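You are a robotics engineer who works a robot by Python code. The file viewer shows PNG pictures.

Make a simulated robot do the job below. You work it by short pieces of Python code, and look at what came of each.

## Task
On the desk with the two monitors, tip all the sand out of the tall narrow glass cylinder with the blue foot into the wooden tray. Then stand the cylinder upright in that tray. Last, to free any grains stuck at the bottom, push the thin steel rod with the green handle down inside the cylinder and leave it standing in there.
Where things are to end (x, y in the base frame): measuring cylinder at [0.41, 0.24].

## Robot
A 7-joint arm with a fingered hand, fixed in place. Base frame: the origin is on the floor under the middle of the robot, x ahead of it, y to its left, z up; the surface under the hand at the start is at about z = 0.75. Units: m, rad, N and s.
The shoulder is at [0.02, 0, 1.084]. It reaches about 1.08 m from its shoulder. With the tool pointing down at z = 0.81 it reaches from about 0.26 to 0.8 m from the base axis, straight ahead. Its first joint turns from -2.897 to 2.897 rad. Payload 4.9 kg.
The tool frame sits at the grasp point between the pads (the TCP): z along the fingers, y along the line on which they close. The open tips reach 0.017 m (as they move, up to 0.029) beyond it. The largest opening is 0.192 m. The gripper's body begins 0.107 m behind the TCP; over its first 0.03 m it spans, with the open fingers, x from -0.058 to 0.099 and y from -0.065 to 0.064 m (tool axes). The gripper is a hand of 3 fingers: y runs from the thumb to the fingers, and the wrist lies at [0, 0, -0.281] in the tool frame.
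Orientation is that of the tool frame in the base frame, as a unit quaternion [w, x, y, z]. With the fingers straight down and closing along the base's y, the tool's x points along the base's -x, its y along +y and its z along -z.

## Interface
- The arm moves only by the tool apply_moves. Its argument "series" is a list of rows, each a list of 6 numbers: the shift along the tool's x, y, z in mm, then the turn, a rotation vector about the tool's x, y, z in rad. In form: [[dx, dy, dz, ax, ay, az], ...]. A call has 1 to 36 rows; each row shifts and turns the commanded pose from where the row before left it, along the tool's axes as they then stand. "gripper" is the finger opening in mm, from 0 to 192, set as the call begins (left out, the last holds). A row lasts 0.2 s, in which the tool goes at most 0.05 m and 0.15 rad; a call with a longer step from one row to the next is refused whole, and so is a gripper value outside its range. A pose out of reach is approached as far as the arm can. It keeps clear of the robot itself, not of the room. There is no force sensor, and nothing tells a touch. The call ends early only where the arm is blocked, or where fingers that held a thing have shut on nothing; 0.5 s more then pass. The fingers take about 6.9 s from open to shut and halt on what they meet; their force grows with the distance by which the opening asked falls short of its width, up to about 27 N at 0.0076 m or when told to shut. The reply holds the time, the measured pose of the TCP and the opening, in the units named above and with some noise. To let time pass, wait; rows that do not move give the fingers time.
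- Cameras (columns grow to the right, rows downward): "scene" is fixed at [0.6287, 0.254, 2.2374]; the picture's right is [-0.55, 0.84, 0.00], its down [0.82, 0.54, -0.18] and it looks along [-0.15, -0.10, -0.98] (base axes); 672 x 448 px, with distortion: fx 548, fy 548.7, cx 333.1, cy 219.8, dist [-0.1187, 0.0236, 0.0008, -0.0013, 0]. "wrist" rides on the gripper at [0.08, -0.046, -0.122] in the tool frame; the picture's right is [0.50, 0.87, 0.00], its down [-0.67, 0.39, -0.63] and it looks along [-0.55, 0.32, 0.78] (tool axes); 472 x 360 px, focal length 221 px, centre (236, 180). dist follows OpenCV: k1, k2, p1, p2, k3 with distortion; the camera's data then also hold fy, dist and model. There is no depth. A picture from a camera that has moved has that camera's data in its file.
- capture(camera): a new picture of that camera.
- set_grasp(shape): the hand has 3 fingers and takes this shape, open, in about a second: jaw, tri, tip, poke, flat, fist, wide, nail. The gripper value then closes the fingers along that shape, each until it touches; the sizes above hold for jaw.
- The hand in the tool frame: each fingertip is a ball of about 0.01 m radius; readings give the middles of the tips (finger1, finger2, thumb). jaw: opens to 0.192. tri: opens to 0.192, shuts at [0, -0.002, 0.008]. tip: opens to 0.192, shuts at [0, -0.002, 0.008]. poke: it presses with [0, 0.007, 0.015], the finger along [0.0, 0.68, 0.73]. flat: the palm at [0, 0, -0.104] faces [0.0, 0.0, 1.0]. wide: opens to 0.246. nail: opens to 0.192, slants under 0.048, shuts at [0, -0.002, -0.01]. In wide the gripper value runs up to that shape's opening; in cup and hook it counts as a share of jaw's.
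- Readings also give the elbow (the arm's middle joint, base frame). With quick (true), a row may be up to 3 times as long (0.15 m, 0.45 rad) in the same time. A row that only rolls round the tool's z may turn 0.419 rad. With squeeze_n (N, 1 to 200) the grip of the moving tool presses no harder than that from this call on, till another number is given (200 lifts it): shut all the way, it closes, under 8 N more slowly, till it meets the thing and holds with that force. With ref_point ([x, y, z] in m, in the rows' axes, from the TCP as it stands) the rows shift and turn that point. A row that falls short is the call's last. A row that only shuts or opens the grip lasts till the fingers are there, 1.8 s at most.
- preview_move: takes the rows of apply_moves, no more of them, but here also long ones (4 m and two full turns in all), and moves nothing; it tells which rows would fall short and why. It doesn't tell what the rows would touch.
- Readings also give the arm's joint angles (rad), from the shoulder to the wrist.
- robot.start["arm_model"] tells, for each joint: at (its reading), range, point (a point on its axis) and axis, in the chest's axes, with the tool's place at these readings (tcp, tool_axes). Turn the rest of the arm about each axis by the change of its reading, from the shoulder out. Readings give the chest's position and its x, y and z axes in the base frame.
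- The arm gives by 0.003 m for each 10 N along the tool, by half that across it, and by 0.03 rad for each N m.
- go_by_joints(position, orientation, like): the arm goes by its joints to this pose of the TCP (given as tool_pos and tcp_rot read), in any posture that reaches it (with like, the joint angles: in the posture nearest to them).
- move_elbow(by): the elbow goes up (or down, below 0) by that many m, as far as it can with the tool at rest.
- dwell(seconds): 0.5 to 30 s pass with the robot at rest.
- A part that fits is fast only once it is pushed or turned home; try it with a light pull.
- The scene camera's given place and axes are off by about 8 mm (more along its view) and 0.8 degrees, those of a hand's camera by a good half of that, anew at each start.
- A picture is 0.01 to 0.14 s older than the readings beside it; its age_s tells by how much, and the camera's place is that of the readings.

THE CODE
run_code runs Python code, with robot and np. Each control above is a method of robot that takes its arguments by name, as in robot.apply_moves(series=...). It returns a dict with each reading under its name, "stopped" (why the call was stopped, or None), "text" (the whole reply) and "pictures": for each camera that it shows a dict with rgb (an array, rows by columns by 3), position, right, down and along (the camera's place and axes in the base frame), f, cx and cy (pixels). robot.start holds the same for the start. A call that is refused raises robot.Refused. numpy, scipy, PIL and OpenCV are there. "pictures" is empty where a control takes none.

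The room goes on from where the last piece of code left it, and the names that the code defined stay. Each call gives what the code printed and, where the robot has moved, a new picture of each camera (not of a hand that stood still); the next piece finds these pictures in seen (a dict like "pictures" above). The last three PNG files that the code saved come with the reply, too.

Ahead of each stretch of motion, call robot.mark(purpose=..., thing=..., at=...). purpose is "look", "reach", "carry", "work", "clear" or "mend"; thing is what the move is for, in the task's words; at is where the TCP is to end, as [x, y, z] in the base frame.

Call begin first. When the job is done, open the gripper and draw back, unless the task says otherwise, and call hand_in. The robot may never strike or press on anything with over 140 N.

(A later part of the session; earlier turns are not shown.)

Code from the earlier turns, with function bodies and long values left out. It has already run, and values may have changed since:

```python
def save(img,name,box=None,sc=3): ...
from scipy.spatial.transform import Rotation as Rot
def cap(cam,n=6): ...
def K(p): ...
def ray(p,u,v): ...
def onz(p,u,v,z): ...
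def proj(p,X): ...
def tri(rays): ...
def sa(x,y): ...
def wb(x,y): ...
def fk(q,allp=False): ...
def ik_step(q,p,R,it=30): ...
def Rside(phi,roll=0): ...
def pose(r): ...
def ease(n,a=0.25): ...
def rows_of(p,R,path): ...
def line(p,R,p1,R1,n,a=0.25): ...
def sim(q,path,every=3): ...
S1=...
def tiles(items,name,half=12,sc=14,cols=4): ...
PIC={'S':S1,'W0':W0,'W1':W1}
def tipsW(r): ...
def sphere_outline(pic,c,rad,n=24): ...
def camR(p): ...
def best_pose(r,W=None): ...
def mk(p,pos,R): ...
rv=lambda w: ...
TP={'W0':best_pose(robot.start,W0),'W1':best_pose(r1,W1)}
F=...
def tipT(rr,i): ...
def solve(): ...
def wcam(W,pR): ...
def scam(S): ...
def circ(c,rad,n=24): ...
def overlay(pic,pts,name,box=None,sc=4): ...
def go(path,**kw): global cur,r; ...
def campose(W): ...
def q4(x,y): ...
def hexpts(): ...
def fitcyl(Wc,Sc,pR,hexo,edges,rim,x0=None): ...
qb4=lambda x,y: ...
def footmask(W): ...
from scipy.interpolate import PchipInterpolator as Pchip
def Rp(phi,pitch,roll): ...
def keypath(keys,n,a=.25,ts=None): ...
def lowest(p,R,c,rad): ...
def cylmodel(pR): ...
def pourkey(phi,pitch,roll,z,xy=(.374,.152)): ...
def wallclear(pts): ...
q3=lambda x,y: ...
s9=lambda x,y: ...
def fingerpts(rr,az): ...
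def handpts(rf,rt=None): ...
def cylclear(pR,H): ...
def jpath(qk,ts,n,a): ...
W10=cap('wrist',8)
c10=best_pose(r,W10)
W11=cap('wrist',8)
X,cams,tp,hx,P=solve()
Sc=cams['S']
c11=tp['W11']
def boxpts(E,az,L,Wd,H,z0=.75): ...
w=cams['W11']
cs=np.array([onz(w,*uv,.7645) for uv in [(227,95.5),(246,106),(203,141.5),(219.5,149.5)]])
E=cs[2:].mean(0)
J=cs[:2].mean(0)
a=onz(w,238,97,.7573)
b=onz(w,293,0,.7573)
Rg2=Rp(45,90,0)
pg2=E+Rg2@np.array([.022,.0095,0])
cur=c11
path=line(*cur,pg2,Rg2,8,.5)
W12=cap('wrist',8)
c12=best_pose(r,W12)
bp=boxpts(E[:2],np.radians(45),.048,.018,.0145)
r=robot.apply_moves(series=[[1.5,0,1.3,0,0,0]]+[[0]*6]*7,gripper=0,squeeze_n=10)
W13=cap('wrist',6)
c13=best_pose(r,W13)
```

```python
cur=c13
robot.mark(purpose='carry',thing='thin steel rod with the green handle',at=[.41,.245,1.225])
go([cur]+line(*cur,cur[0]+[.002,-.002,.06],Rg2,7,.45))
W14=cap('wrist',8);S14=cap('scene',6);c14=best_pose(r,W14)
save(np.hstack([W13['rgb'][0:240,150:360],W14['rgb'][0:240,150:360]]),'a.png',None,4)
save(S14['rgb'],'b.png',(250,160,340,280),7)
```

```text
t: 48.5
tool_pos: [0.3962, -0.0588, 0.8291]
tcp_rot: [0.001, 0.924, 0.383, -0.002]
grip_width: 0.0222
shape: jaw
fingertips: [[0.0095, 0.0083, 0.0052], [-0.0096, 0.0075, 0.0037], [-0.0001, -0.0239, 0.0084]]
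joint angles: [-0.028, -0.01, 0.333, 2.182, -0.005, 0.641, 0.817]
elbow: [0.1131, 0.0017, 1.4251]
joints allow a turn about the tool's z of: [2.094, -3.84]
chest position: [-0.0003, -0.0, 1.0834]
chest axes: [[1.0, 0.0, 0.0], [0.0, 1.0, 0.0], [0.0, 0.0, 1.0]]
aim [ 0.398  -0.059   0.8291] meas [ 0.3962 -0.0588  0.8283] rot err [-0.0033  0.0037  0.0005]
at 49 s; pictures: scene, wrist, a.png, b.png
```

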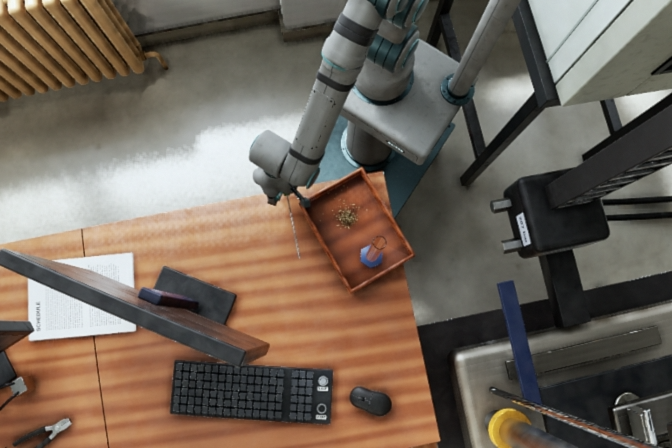

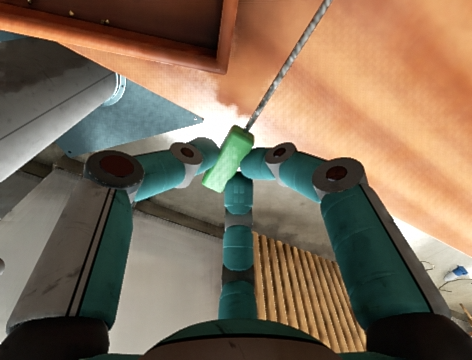

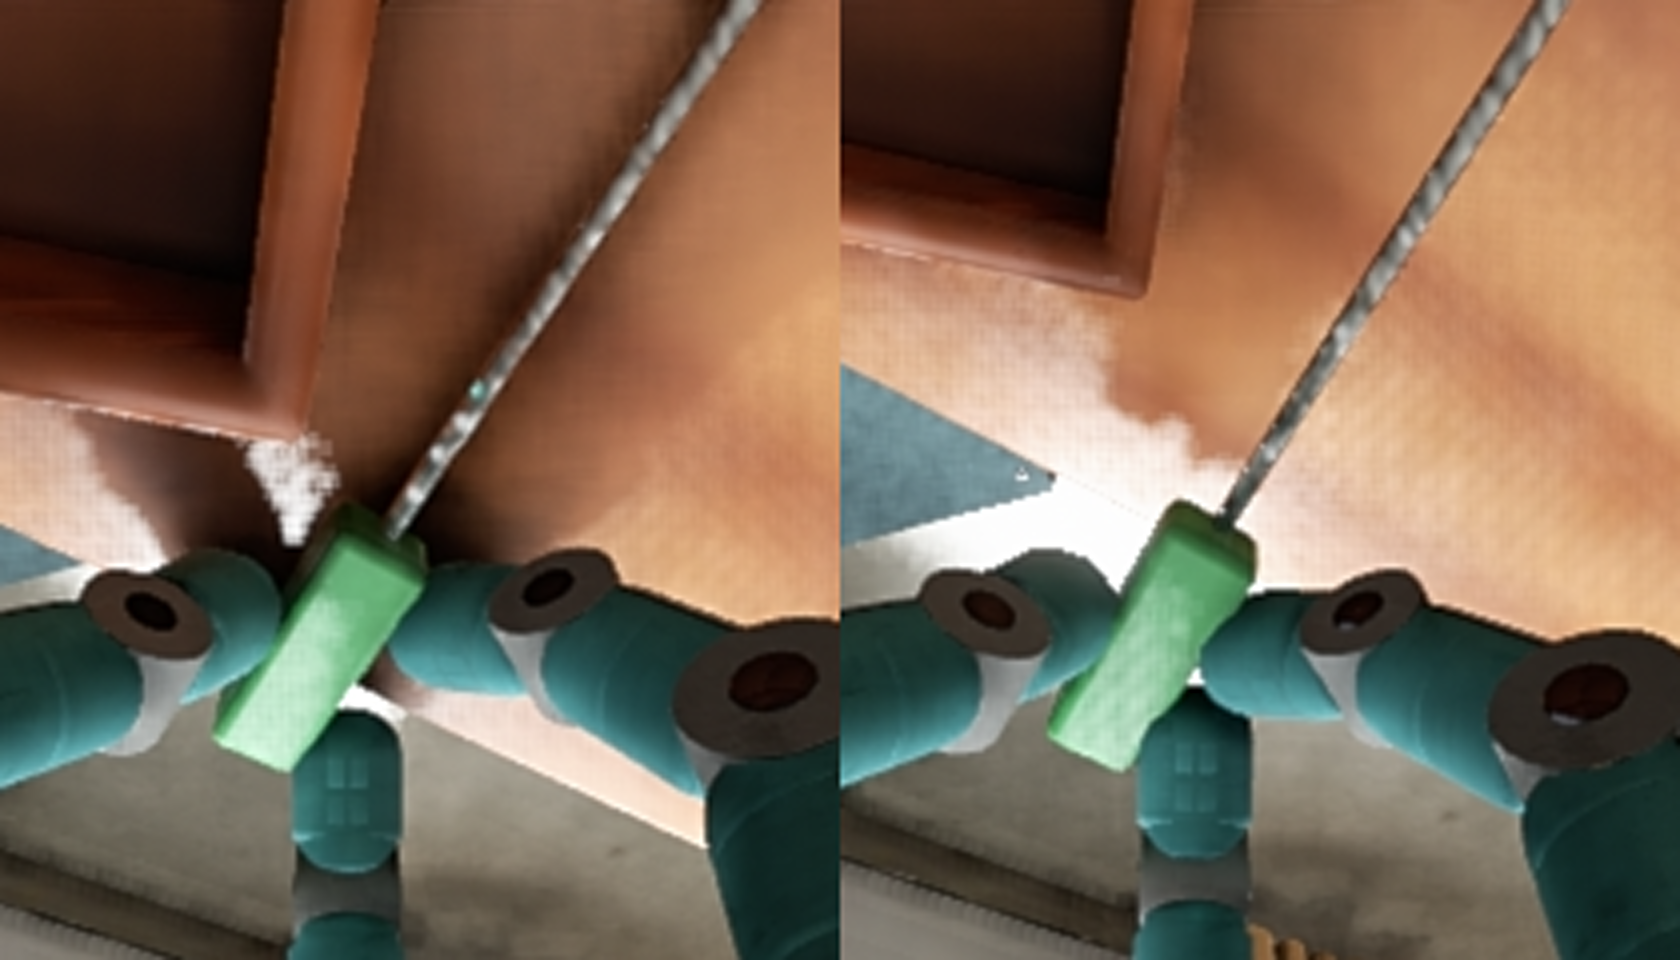

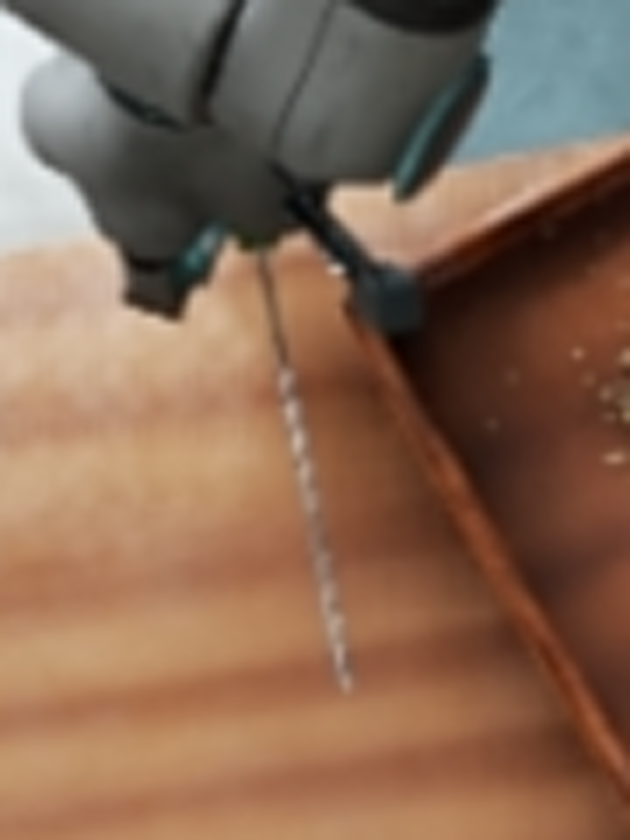

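```python
W14b=cap('wrist',8);S14b=cap('scene',8)
d=np.clip(128+3*(W14b['rgb'].astype(int)-W14['rgb']),0,255).astype(np.uint8)
save(np.hstack([W14b['rgb'][0:240,150:360],d[0:240,150:360]]),'a.png',None,4)
tiles([('h',W14b,(232,160))],'b.png',half=45,sc=10,cols=1)
def rodplane(w,a,b):
    o,d1=ray(w,*a);_,d2=ray(w,*b);n=np.cross(d1,d2);return o,n/np.linalg.norm(n)
def hit(pl,ry):
    o,n=pl;return ry[0]+ry[1]*((o-ry[0])@n)/(ry[1]@n)
w=wcam(W14,c14)
pl=rodplane(w,(150+(1227-840)/4-.4,522/4-.4),(150+(1555-840)/4-.4,0))
t=hit(pl,ray(Sc,250+347.5/7-.5,160+692/7-.5));print(t,c14[1].T@(t-c14[0]))
t=hit(pl,ray(Sc,250+262/7-.5,160+250/7-.5));print(t,c14[1].T@(t-c14[0]))
```

```text
[0.5299 0.0876 0.8088] [ 0.1976 -0.0089  0.0187]
[ 0.4107 -0.0335  0.8179] [ 0.0277 -0.0076  0.0103]
at 49 s; pictures: a.png, b.png
```

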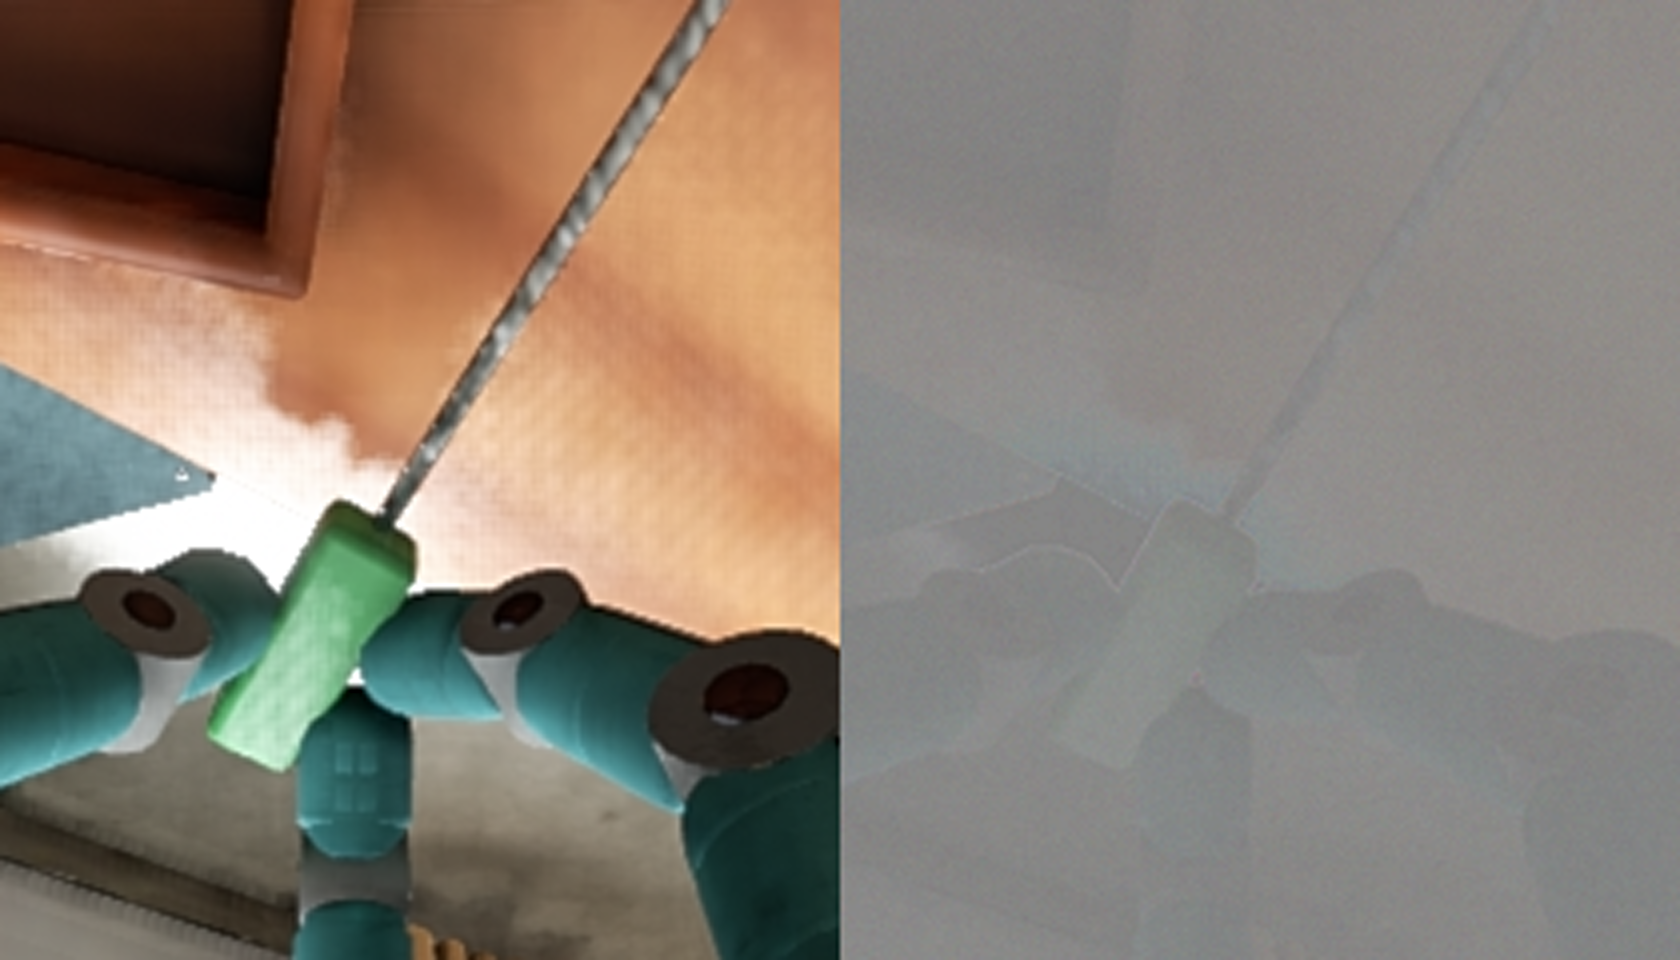

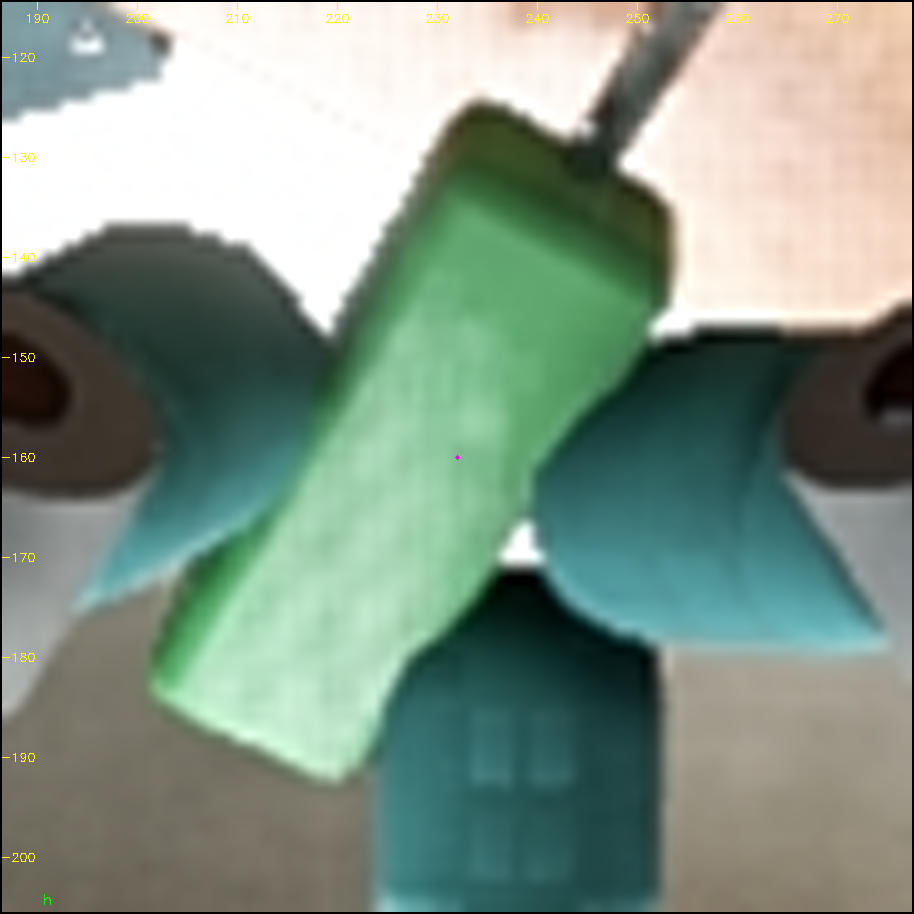

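```python
CY=P['rim2'].copy()
cur=c14
tipT_=np.array([.198,-.009,.014])
RODP=np.c_[np.linspace([-.021,-.008,.011],tipT_,20),np.full(20,.004)]
H=np.vstack([handpts(.012,.024),RODP])
Ri=Rp(-48,0,180);pi_=CY+[0,0,.03]-Ri@tipT_;print(pi_)
def viapath(pk,ts,R0,R1,rs,n,a):
    f=Pchip(ts,np.c_[np.array(pk),rs]);w=Rot.from_matrix(R1@R0.T).as_rotvec()
    return [(v[:3],rv(w*v[3])@R0) for v in f(ease(n,a))]
path=viapath([cur[0],[.41,-.02,1.0],[.415,.1,1.19],pi_],[0,.3,.68,1],cur[1],Ri,[0,.22,.68,1],24,.22)
print([round(cylclear(x,H),3).item() for x in path]);print([(p+R@tipT_).round(3) for p,R in path[::3]])
rows=rows_of(*cur,path);print(np.linalg.norm(np.array(rows)[:,3:],axis=1).max(),np.linalg.norm(np.array(rows)[:,:3],axis=1).max(),robot.preview_move(series=rows+[[50,0,0,0,0,0]]*4+[[10,0,0,0,0,0],[-30,0,-80,0,0,0]])['text'])
q=sim(np.array(r['joint angles']),path,4);q=sim(q,line(pi_,Ri,pi_-[0,0,.21],Ri,5),5)
```

```text
[0.409  0.2562 1.2357]
[0.167, 0.163, 0.156, 0.145, 0.133, 0.123, 0.116, 0.111, 0.104, 0.091, 0.079, 0.067, 0.057, 0.049, 0.043, 0.037, 0.032, 0.027, 0.023, 0.021, 0.023, 0.025, 0.026, 0.026]
[array([0.53 , 0.089, 0.817]), array([0.525, 0.104, 0.859]), array([0.51 , 0.131, 0.912]), array([0.485, 0.157, 0.955]), array([0.454, 0.176, 0.992]), array([0.432, 0.187, 1.013]), array([0.418, 0.206, 1.027]), array([0.412, 0.232, 1.037])]
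0.134945192470538 32.74243029374973 every row is in reach
fingertips at the last pose, as now bent (base frame): [[0.365, 0.315, 1.045], [0.364, 0.316, 1.064], [0.343, 0.292, 1.055]]
0 [ 0.397 -0.058  0.833] q [-0.03 -0.02  0.33  2.19 -0.02  0.65  0.83] err 0.000 wrist [ 0.4  -0.06  1.11] elb [0.11 0.   1.43] j5 [0.22 0.01 1.34]
4 [ 0.405 -0.044  0.919] q [-0.18 -0.15  0.24  2.21 -0.22  0.87  1.  ] err 0.000 wrist [0.4 0.  1.2] elb [0.05 0.01 1.44] j5 [0.17 0.03 1.38]
8 [ 0.411 -0.009  1.029] q [-0.45 -0.21  0.16  2.18 -0.47  1.21  1.13] err 0.000 wrist [0.39 0.11 1.28] elb [ 0.01 -0.    1.44] j5 [0.13 0.06 1.41]
12 [0.414 0.051 1.142] q [-0.78 -0.16  0.12  2.1  -0.74  1.58  1.1 ] err 0.000 wrist [0.35 0.26 1.32] elb [0.02 0.   1.44] j5 [0.12 0.1  1.42]
16 [0.415 0.128 1.204] q [-1.01 -0.05  0.14  2.05 -0.99  1.8   0.97] err 0.000 wrist [0.29 0.36 1.3 ] elb [0.04 0.04 1.44] j5 [0.12 0.15 1.4 ]
20 [0.411 0.222 1.233] q [-1.17  0.08  0.15  1.99 -1.19  1.91  0.81] err 0.000 wrist [0.24 0.44 1.25] elb [0.06 0.09 1.43] j5 [0.11 0.21 1.38]
23 [0.409 0.256 1.236] q [-1.21  0.14  0.16  1.97 -1.26  1.93  0.75] err 0.000 wrist [0.22 0.46 1.24] elb [0.06 0.11 1.42] j5 [0.11 0.23 1.37]
0 [0.409 0.256 1.206] q [-1.21  0.16  0.19  1.98 -1.23  1.91  0.81] err 0.000 wrist [0.22 0.46 1.21] elb [0.07 0.12 1.42] j5 [0.11 0.24 1.36]
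4 [0.409 0.256 1.026] q [-1.22  0.42  0.33  1.93 -1.13  1.78  1.15] err 0.000 wrist [0.22 0.46 1.03] elb [0.1  0.21 1.36] j5 [0.13 0.3  1.25]
at 49 s; pictures: scene, wrist
```

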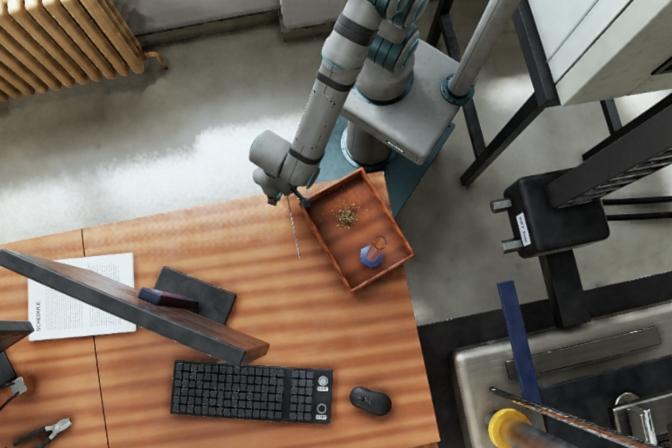

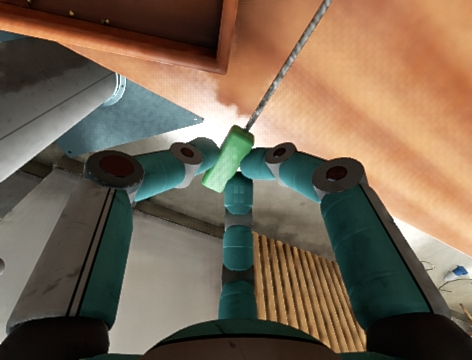

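```python
Ri=Rp(-38,0,180);pi_=CY+[0,0,.024]-Ri@tipT_;print(pi_)
path=viapath([cur[0],[.41,-.025,1.01],[.415,.095,1.205],pi_],[0,.3,.68,1],cur[1],Ri,[0,.22,.68,1],25,.22)
cl=[round(cylclear(x,H),3).item() for x in path];print(cl);assert min(cl)>.017
robot.mark(purpose='carry',thing='thin steel rod with the green handle',at=pi_.round(3).tolist())
go(path)
W15=cap('wrist',10);S15=cap('scene',12);c15=best_pose(r,W15);print(c15[0])
save(np.hstack([W14b['rgb'][0:240,150:360],W15['rgb'][0:240,150:360]]),'a.png',None,4)
mp=np.vstack([c15[0]+np.array([tipT_,[-.021,-.008,.011]])@c15[1].T,[CY]])
tiles([('S',S15,(384,232)),('S',S15,proj(Sc,mp)[0],proj(Sc,mp))],'b.png',half=24,sc=16,cols=2);print(proj(Sc,mp))
```

```text
[0.4062 0.2554 1.2297]
[0.167, 0.164, 0.158, 0.148, 0.138, 0.13, 0.124, 0.119, 0.108, 0.095, 0.083, 0.071, 0.061, 0.054, 0.049, 0.046, 0.04, 0.035, 0.029, 0.023, 0.019, 0.018, 0.019, 0.02, 0.02]
t: 54.0
tool_pos: [0.4062, 0.2536, 1.2283]
tcp_rot: [0.668, 0.231, 0.669, -0.23]
grip_width: 0.022
shape: jaw
fingertips: [[0.0095, 0.0083, 0.0052], [-0.0096, 0.0075, 0.0037], [-0.0001, -0.0239, 0.0084]]
joint angles: [-1.236, -0.021, 0.232, 2.093, -1.344, 1.812, 0.763]
elbow: [0.0439, 0.0703, 1.4337]
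joints allow a turn about the tool's z of: [2.269, -3.665]
chest position: [-0.0003, 0.0001, 1.0834]
chest axes: [[1.0, 0.0, 0.0], [0.0, 1.0, -0.0001], [0.0, 0.0001, 1.0]]
aim [0.4062 0.2554 1.2297] meas [0.4061 0.2534 1.2289] rot err [ 0.0023  0.0008 -0.001 ]
[0.4064 0.2534 1.2288]
[[379.6339 240.2747]
 [391.5227 222.0036]
 [379.392  242.1841]]
at 54 s; pictures: scene, wrist, a.png, b.png
```

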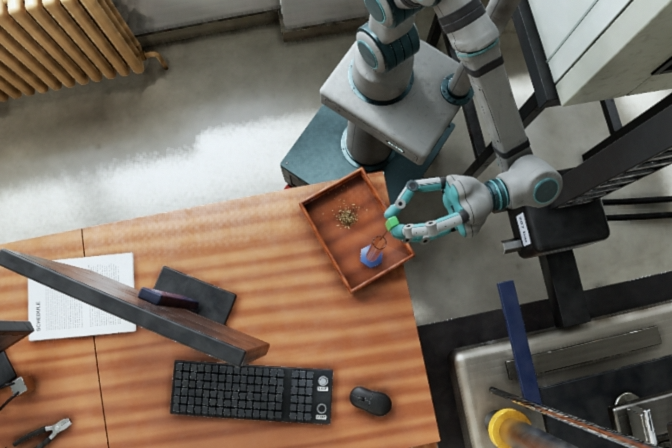

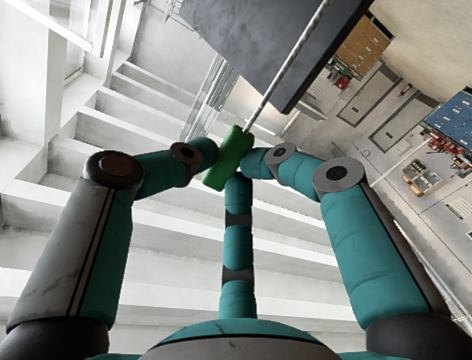

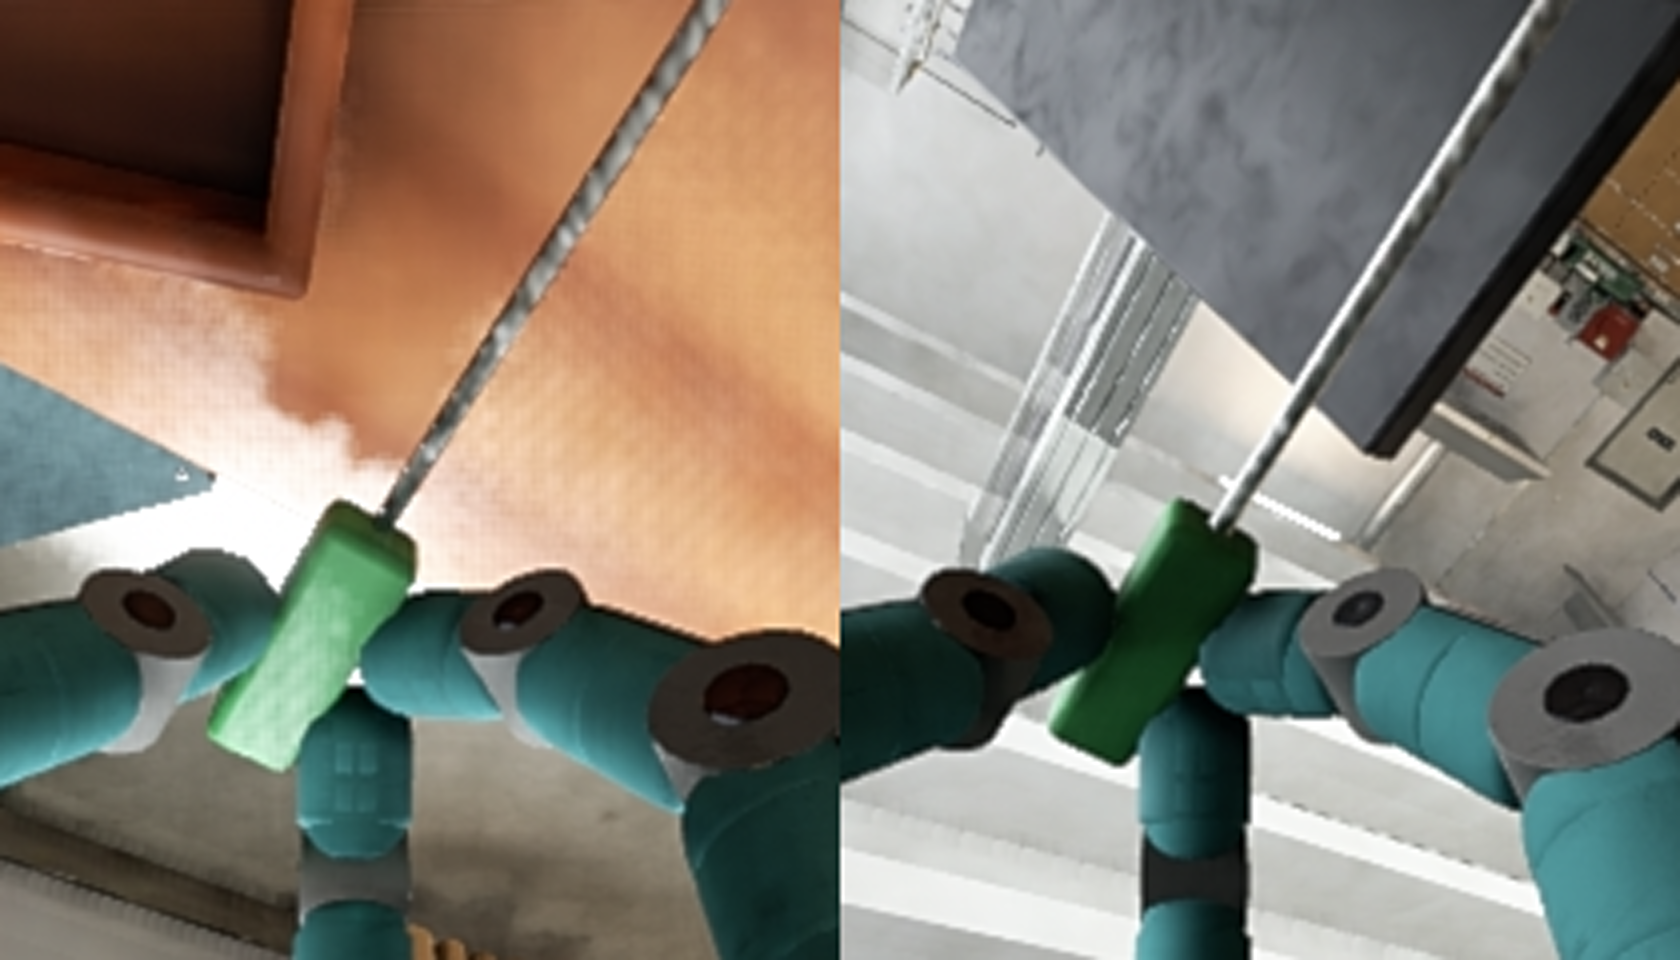

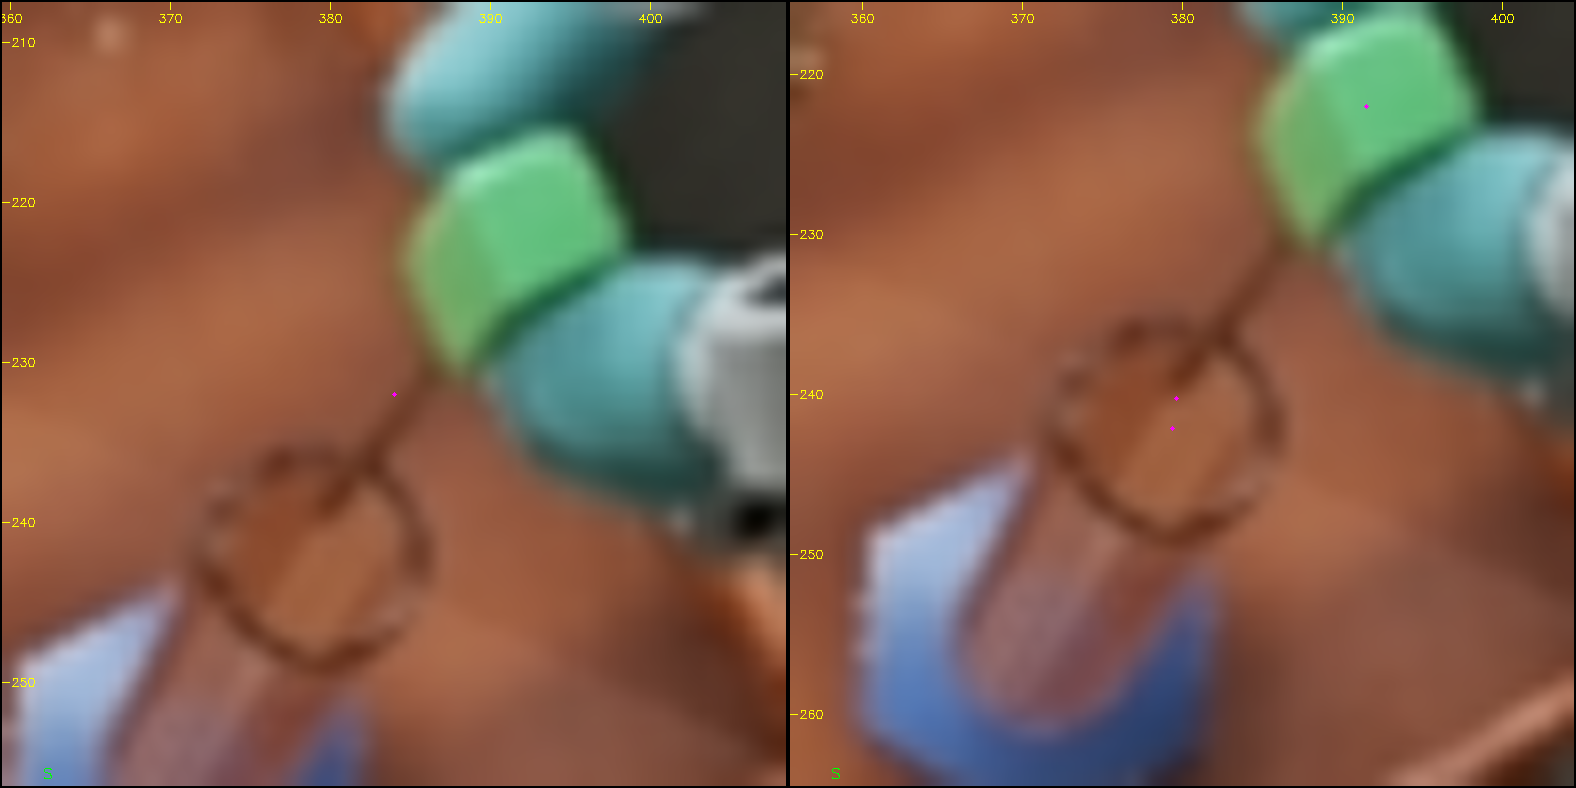

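```python
cur=c15
tw=onz(Sc,379.5,239.9,c15[0][2]-.198);hw=onz(Sc,393,221.3,c15[0][2]+.021)
tT=c15[1].T@(tw-c15[0]);hT=c15[1].T@(hw-c15[0]);print(tw,hw,tT,hT)
w=wcam(W15,c15);pl=rodplane(w,(150+(1220-840)/4-.4,528/4-.4),(150+(1551-840)/4-.4,0))
print('off wrist plane',(tw-pl[0])@pl[1],(hw-pl[0])@pl[1],c15[1].T@pl[1])
hw=hw-pl[1]*((hw-pl[0])@pl[1]);tw=tw-.5*pl[1]*((tw-pl[0])@pl[1])
tT=c15[1].T@(tw-c15[0]);hT=c15[1].T@(hw-c15[0]);dT=(tT-hT)/np.linalg.norm(tT-hT);jT=hT+dT*.048;print(tT,hT,jT,dT)
Rv=rv(np.cross(c15[1]@dT,[0,0,-1.]))@c15[1]
zend=CY[2]+.014-np.linalg.norm(tT-jT)
wv=Rot.from_matrix(Rv@cur[1].T).as_rotvec();path=[]
for s_ in ease(16,.35):
    R_=rv(wv*min(1,s_*2))@cur[1];k=min(1,s_*8)
    t_=np.r_[tw[:2]*(1-k)+CY[:2]*k,tw[2]+(zend-tw[2])*s_];path.append((t_-R_@tT,R_))
assert np.linalg.norm(wv)<.06 and np.linalg.norm(tw[:2]-CY[:2])<.006
robot.mark(purpose='work',thing='push the steel rod down inside the cylinder',at=(path[-1][0]-[0,0,.02]).round(3).tolist())
go(path)
W16=cap('wrist',10);S16=cap('scene',12);c16=best_pose(r,W16);print(c16[0])
w=wcam(W16,c16)
mp=np.vstack([c16[0]+np.array([jT,hT])@c16[1].T,[CY],circ(CY,.015),circ(CY-[0,0,.04],.0143)])
overlay(w,mp,'a.png',(180,0,380,200),6)
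tiles([('S',S16,(379,242)),('S',S16,proj(Sc,mp)[0],proj(Sc,mp[:27]))],'b.png',half=24,sc=16,cols=2)
```

```text
[0.4113 0.2374 1.0308] [0.4076 0.2418 1.2498] [ 0.198  -0.0099  0.014 ] [-0.021  -0.0084  0.008 ]
off wrist plane 0.0007209081395114661 -0.000670183615106171 [ 0.0204  0.9613 -0.2747]
[ 0.198  -0.0102  0.0141] [-0.021  -0.0078  0.0078] [ 0.027  -0.0083  0.0092] [ 0.9995 -0.0113  0.0287]
t: 57.4
tool_pos: [0.4088, 0.2537, 1.0484]
tcp_rot: [0.66, 0.239, 0.676, -0.223]
grip_width: 0.022
shape: jaw
fingertips: [[0.0095, 0.0083, 0.0052], [-0.0096, 0.0075, 0.0037], [-0.0001, -0.0239, 0.0084]]
joint angles: [-1.243, 0.244, 0.342, 2.098, -1.255, 1.693, 1.148]
elbow: [0.0789, 0.1663, 1.3876]
joints allow a turn about the tool's z of: [1.92, -4.189]
chest position: [-0.0003, 0.0001, 1.0834]
chest axes: [[1.0, 0.0, 0.0], [0.0, 1.0, -0.0001], [0.0, 0.0001, 1.0]]
aim [0.41   0.2512 1.049 ] meas [0.4086 0.2529 1.0486] rot err [ 0.0003 -0.0014 -0.001 ]
[0.4091 0.2526 1.0487]
at 57 s; pictures: scene, wrist, a.png, b.png
```

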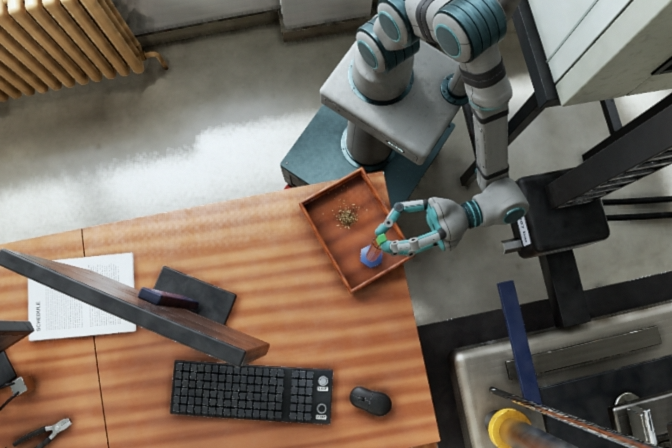

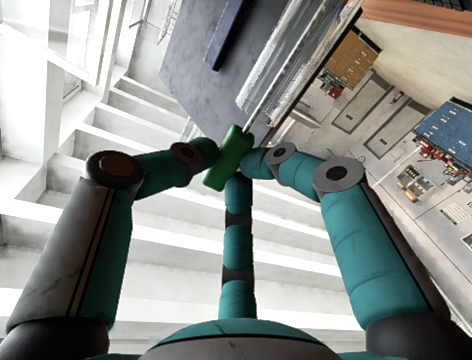

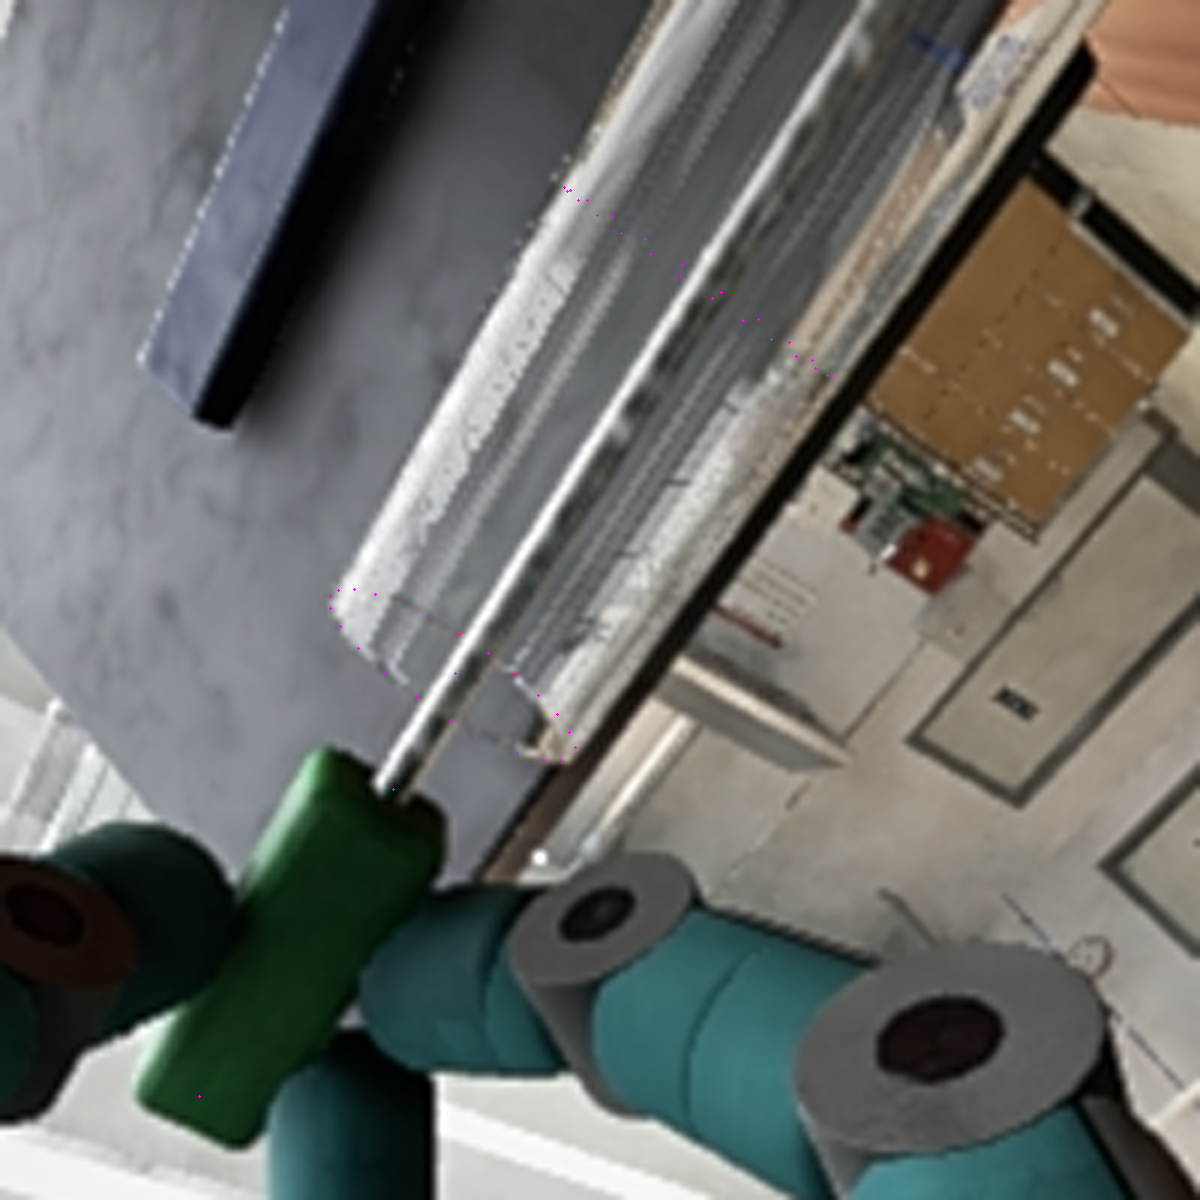

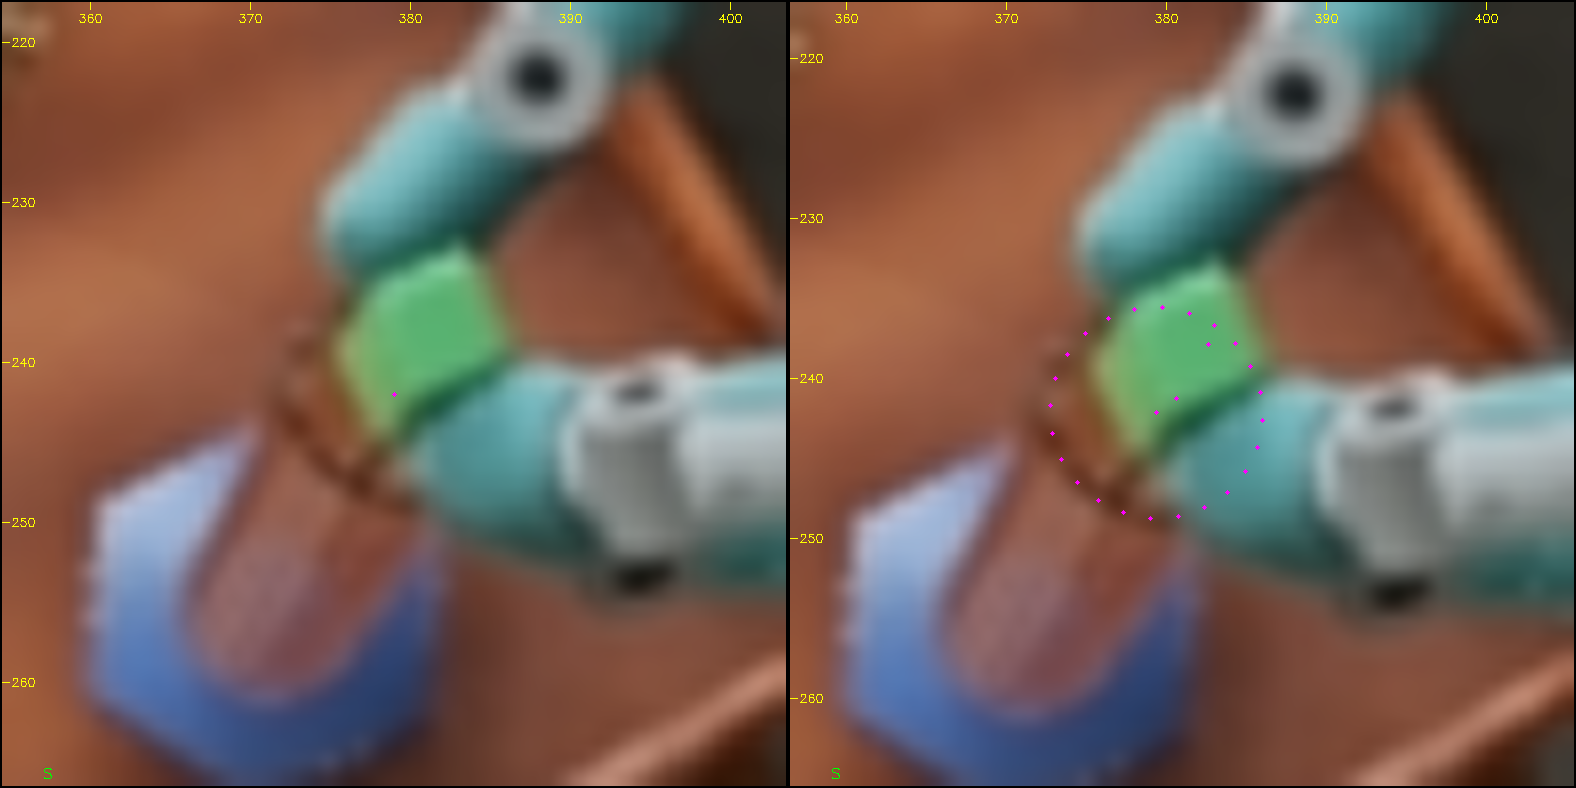

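```python
cur=c16
go(line(*cur,cur[0]+cur[1]@np.array([0,-.0022,.0005])+[0,0,-.0055],cur[1],4,.5))
Wq=cap('wrist',6)
r=robot.apply_moves(series=[[0]*6],gripper=23);print(r['text'])
W17=cap('wrist',10);S17=cap('scene',12);c17=best_pose(r,W17);print(c17[0])
w=wcam(W17,c17)
mp=np.vstack([c17[0]+np.array([jT,hT])@c17[1].T,[CY],circ(CY,.015),circ(CY-[0,0,.04],.0143)])
overlay(w,mp,'a.png',(180,0,380,200),6)
tiles([('S',S17,(379,242)),('S',S17,proj(Sc,mp)[0],proj(Sc,mp[:27]))],'b.png',half=24,sc=16,cols=2)
save(Wq['rgb'],'c.png',(180,0,380,200),4)
```

```text
t: 58.6
tool_pos: [0.4086, 0.2491, 1.0427]
tcp_rot: [0.66, 0.239, 0.676, -0.223]
grip_width: 0.022
shape: jaw
fingertips: [[0.0095, 0.0083, 0.0052], [-0.0096, 0.0075, 0.0037], [-0.0001, -0.0239, 0.0084]]
joint angles: [-1.241, 0.248, 0.349, 2.101, -1.255, 1.686, 1.162]
elbow: [0.076, 0.1683, 1.388]
joints allow a turn about the tool's z of: [1.92, -4.189]
chest position: [-0.0003, 0.0001, 1.0834]
chest axes: [[1.0, 0.0, 0.0], [0.0, 1.0, -0.0001], [0.0, 0.0001, 1.0]]
aim [0.4081 0.2505 1.0432] meas [0.4086 0.2493 1.0428] rot err [0.001  0.0013 0.0004]
t: 59.3
tool_pos: [0.4086, 0.2491, 1.0427]
tcp_rot: [0.66, 0.24, 0.676, -0.223]
grip_width: 0.0233
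shape: jaw
fingertips: [[0.011, 0.0096, 0.0052], [-0.0093, 0.0095, 0.0045], [0.0006, -0.0257, 0.0092]]
joint angles: [-1.241, 0.248, 0.349, 2.1, -1.255, 1.686, 1.162]
elbow: [0.076, 0.1683, 1.388]
joints allow a turn about the tool's z of: [1.92, -4.189]
chest position: [-0.0003, 0.0001, 1.0834]
chest axes: [[1.0, 0.0, 0.0], [0.0, 1.0, -0.0001], [0.0, 0.0001, 1.0]]
[0.4085 0.2494 1.0428]
at 59 s; pictures: scene, wrist, a.png, b.png, c.png
```

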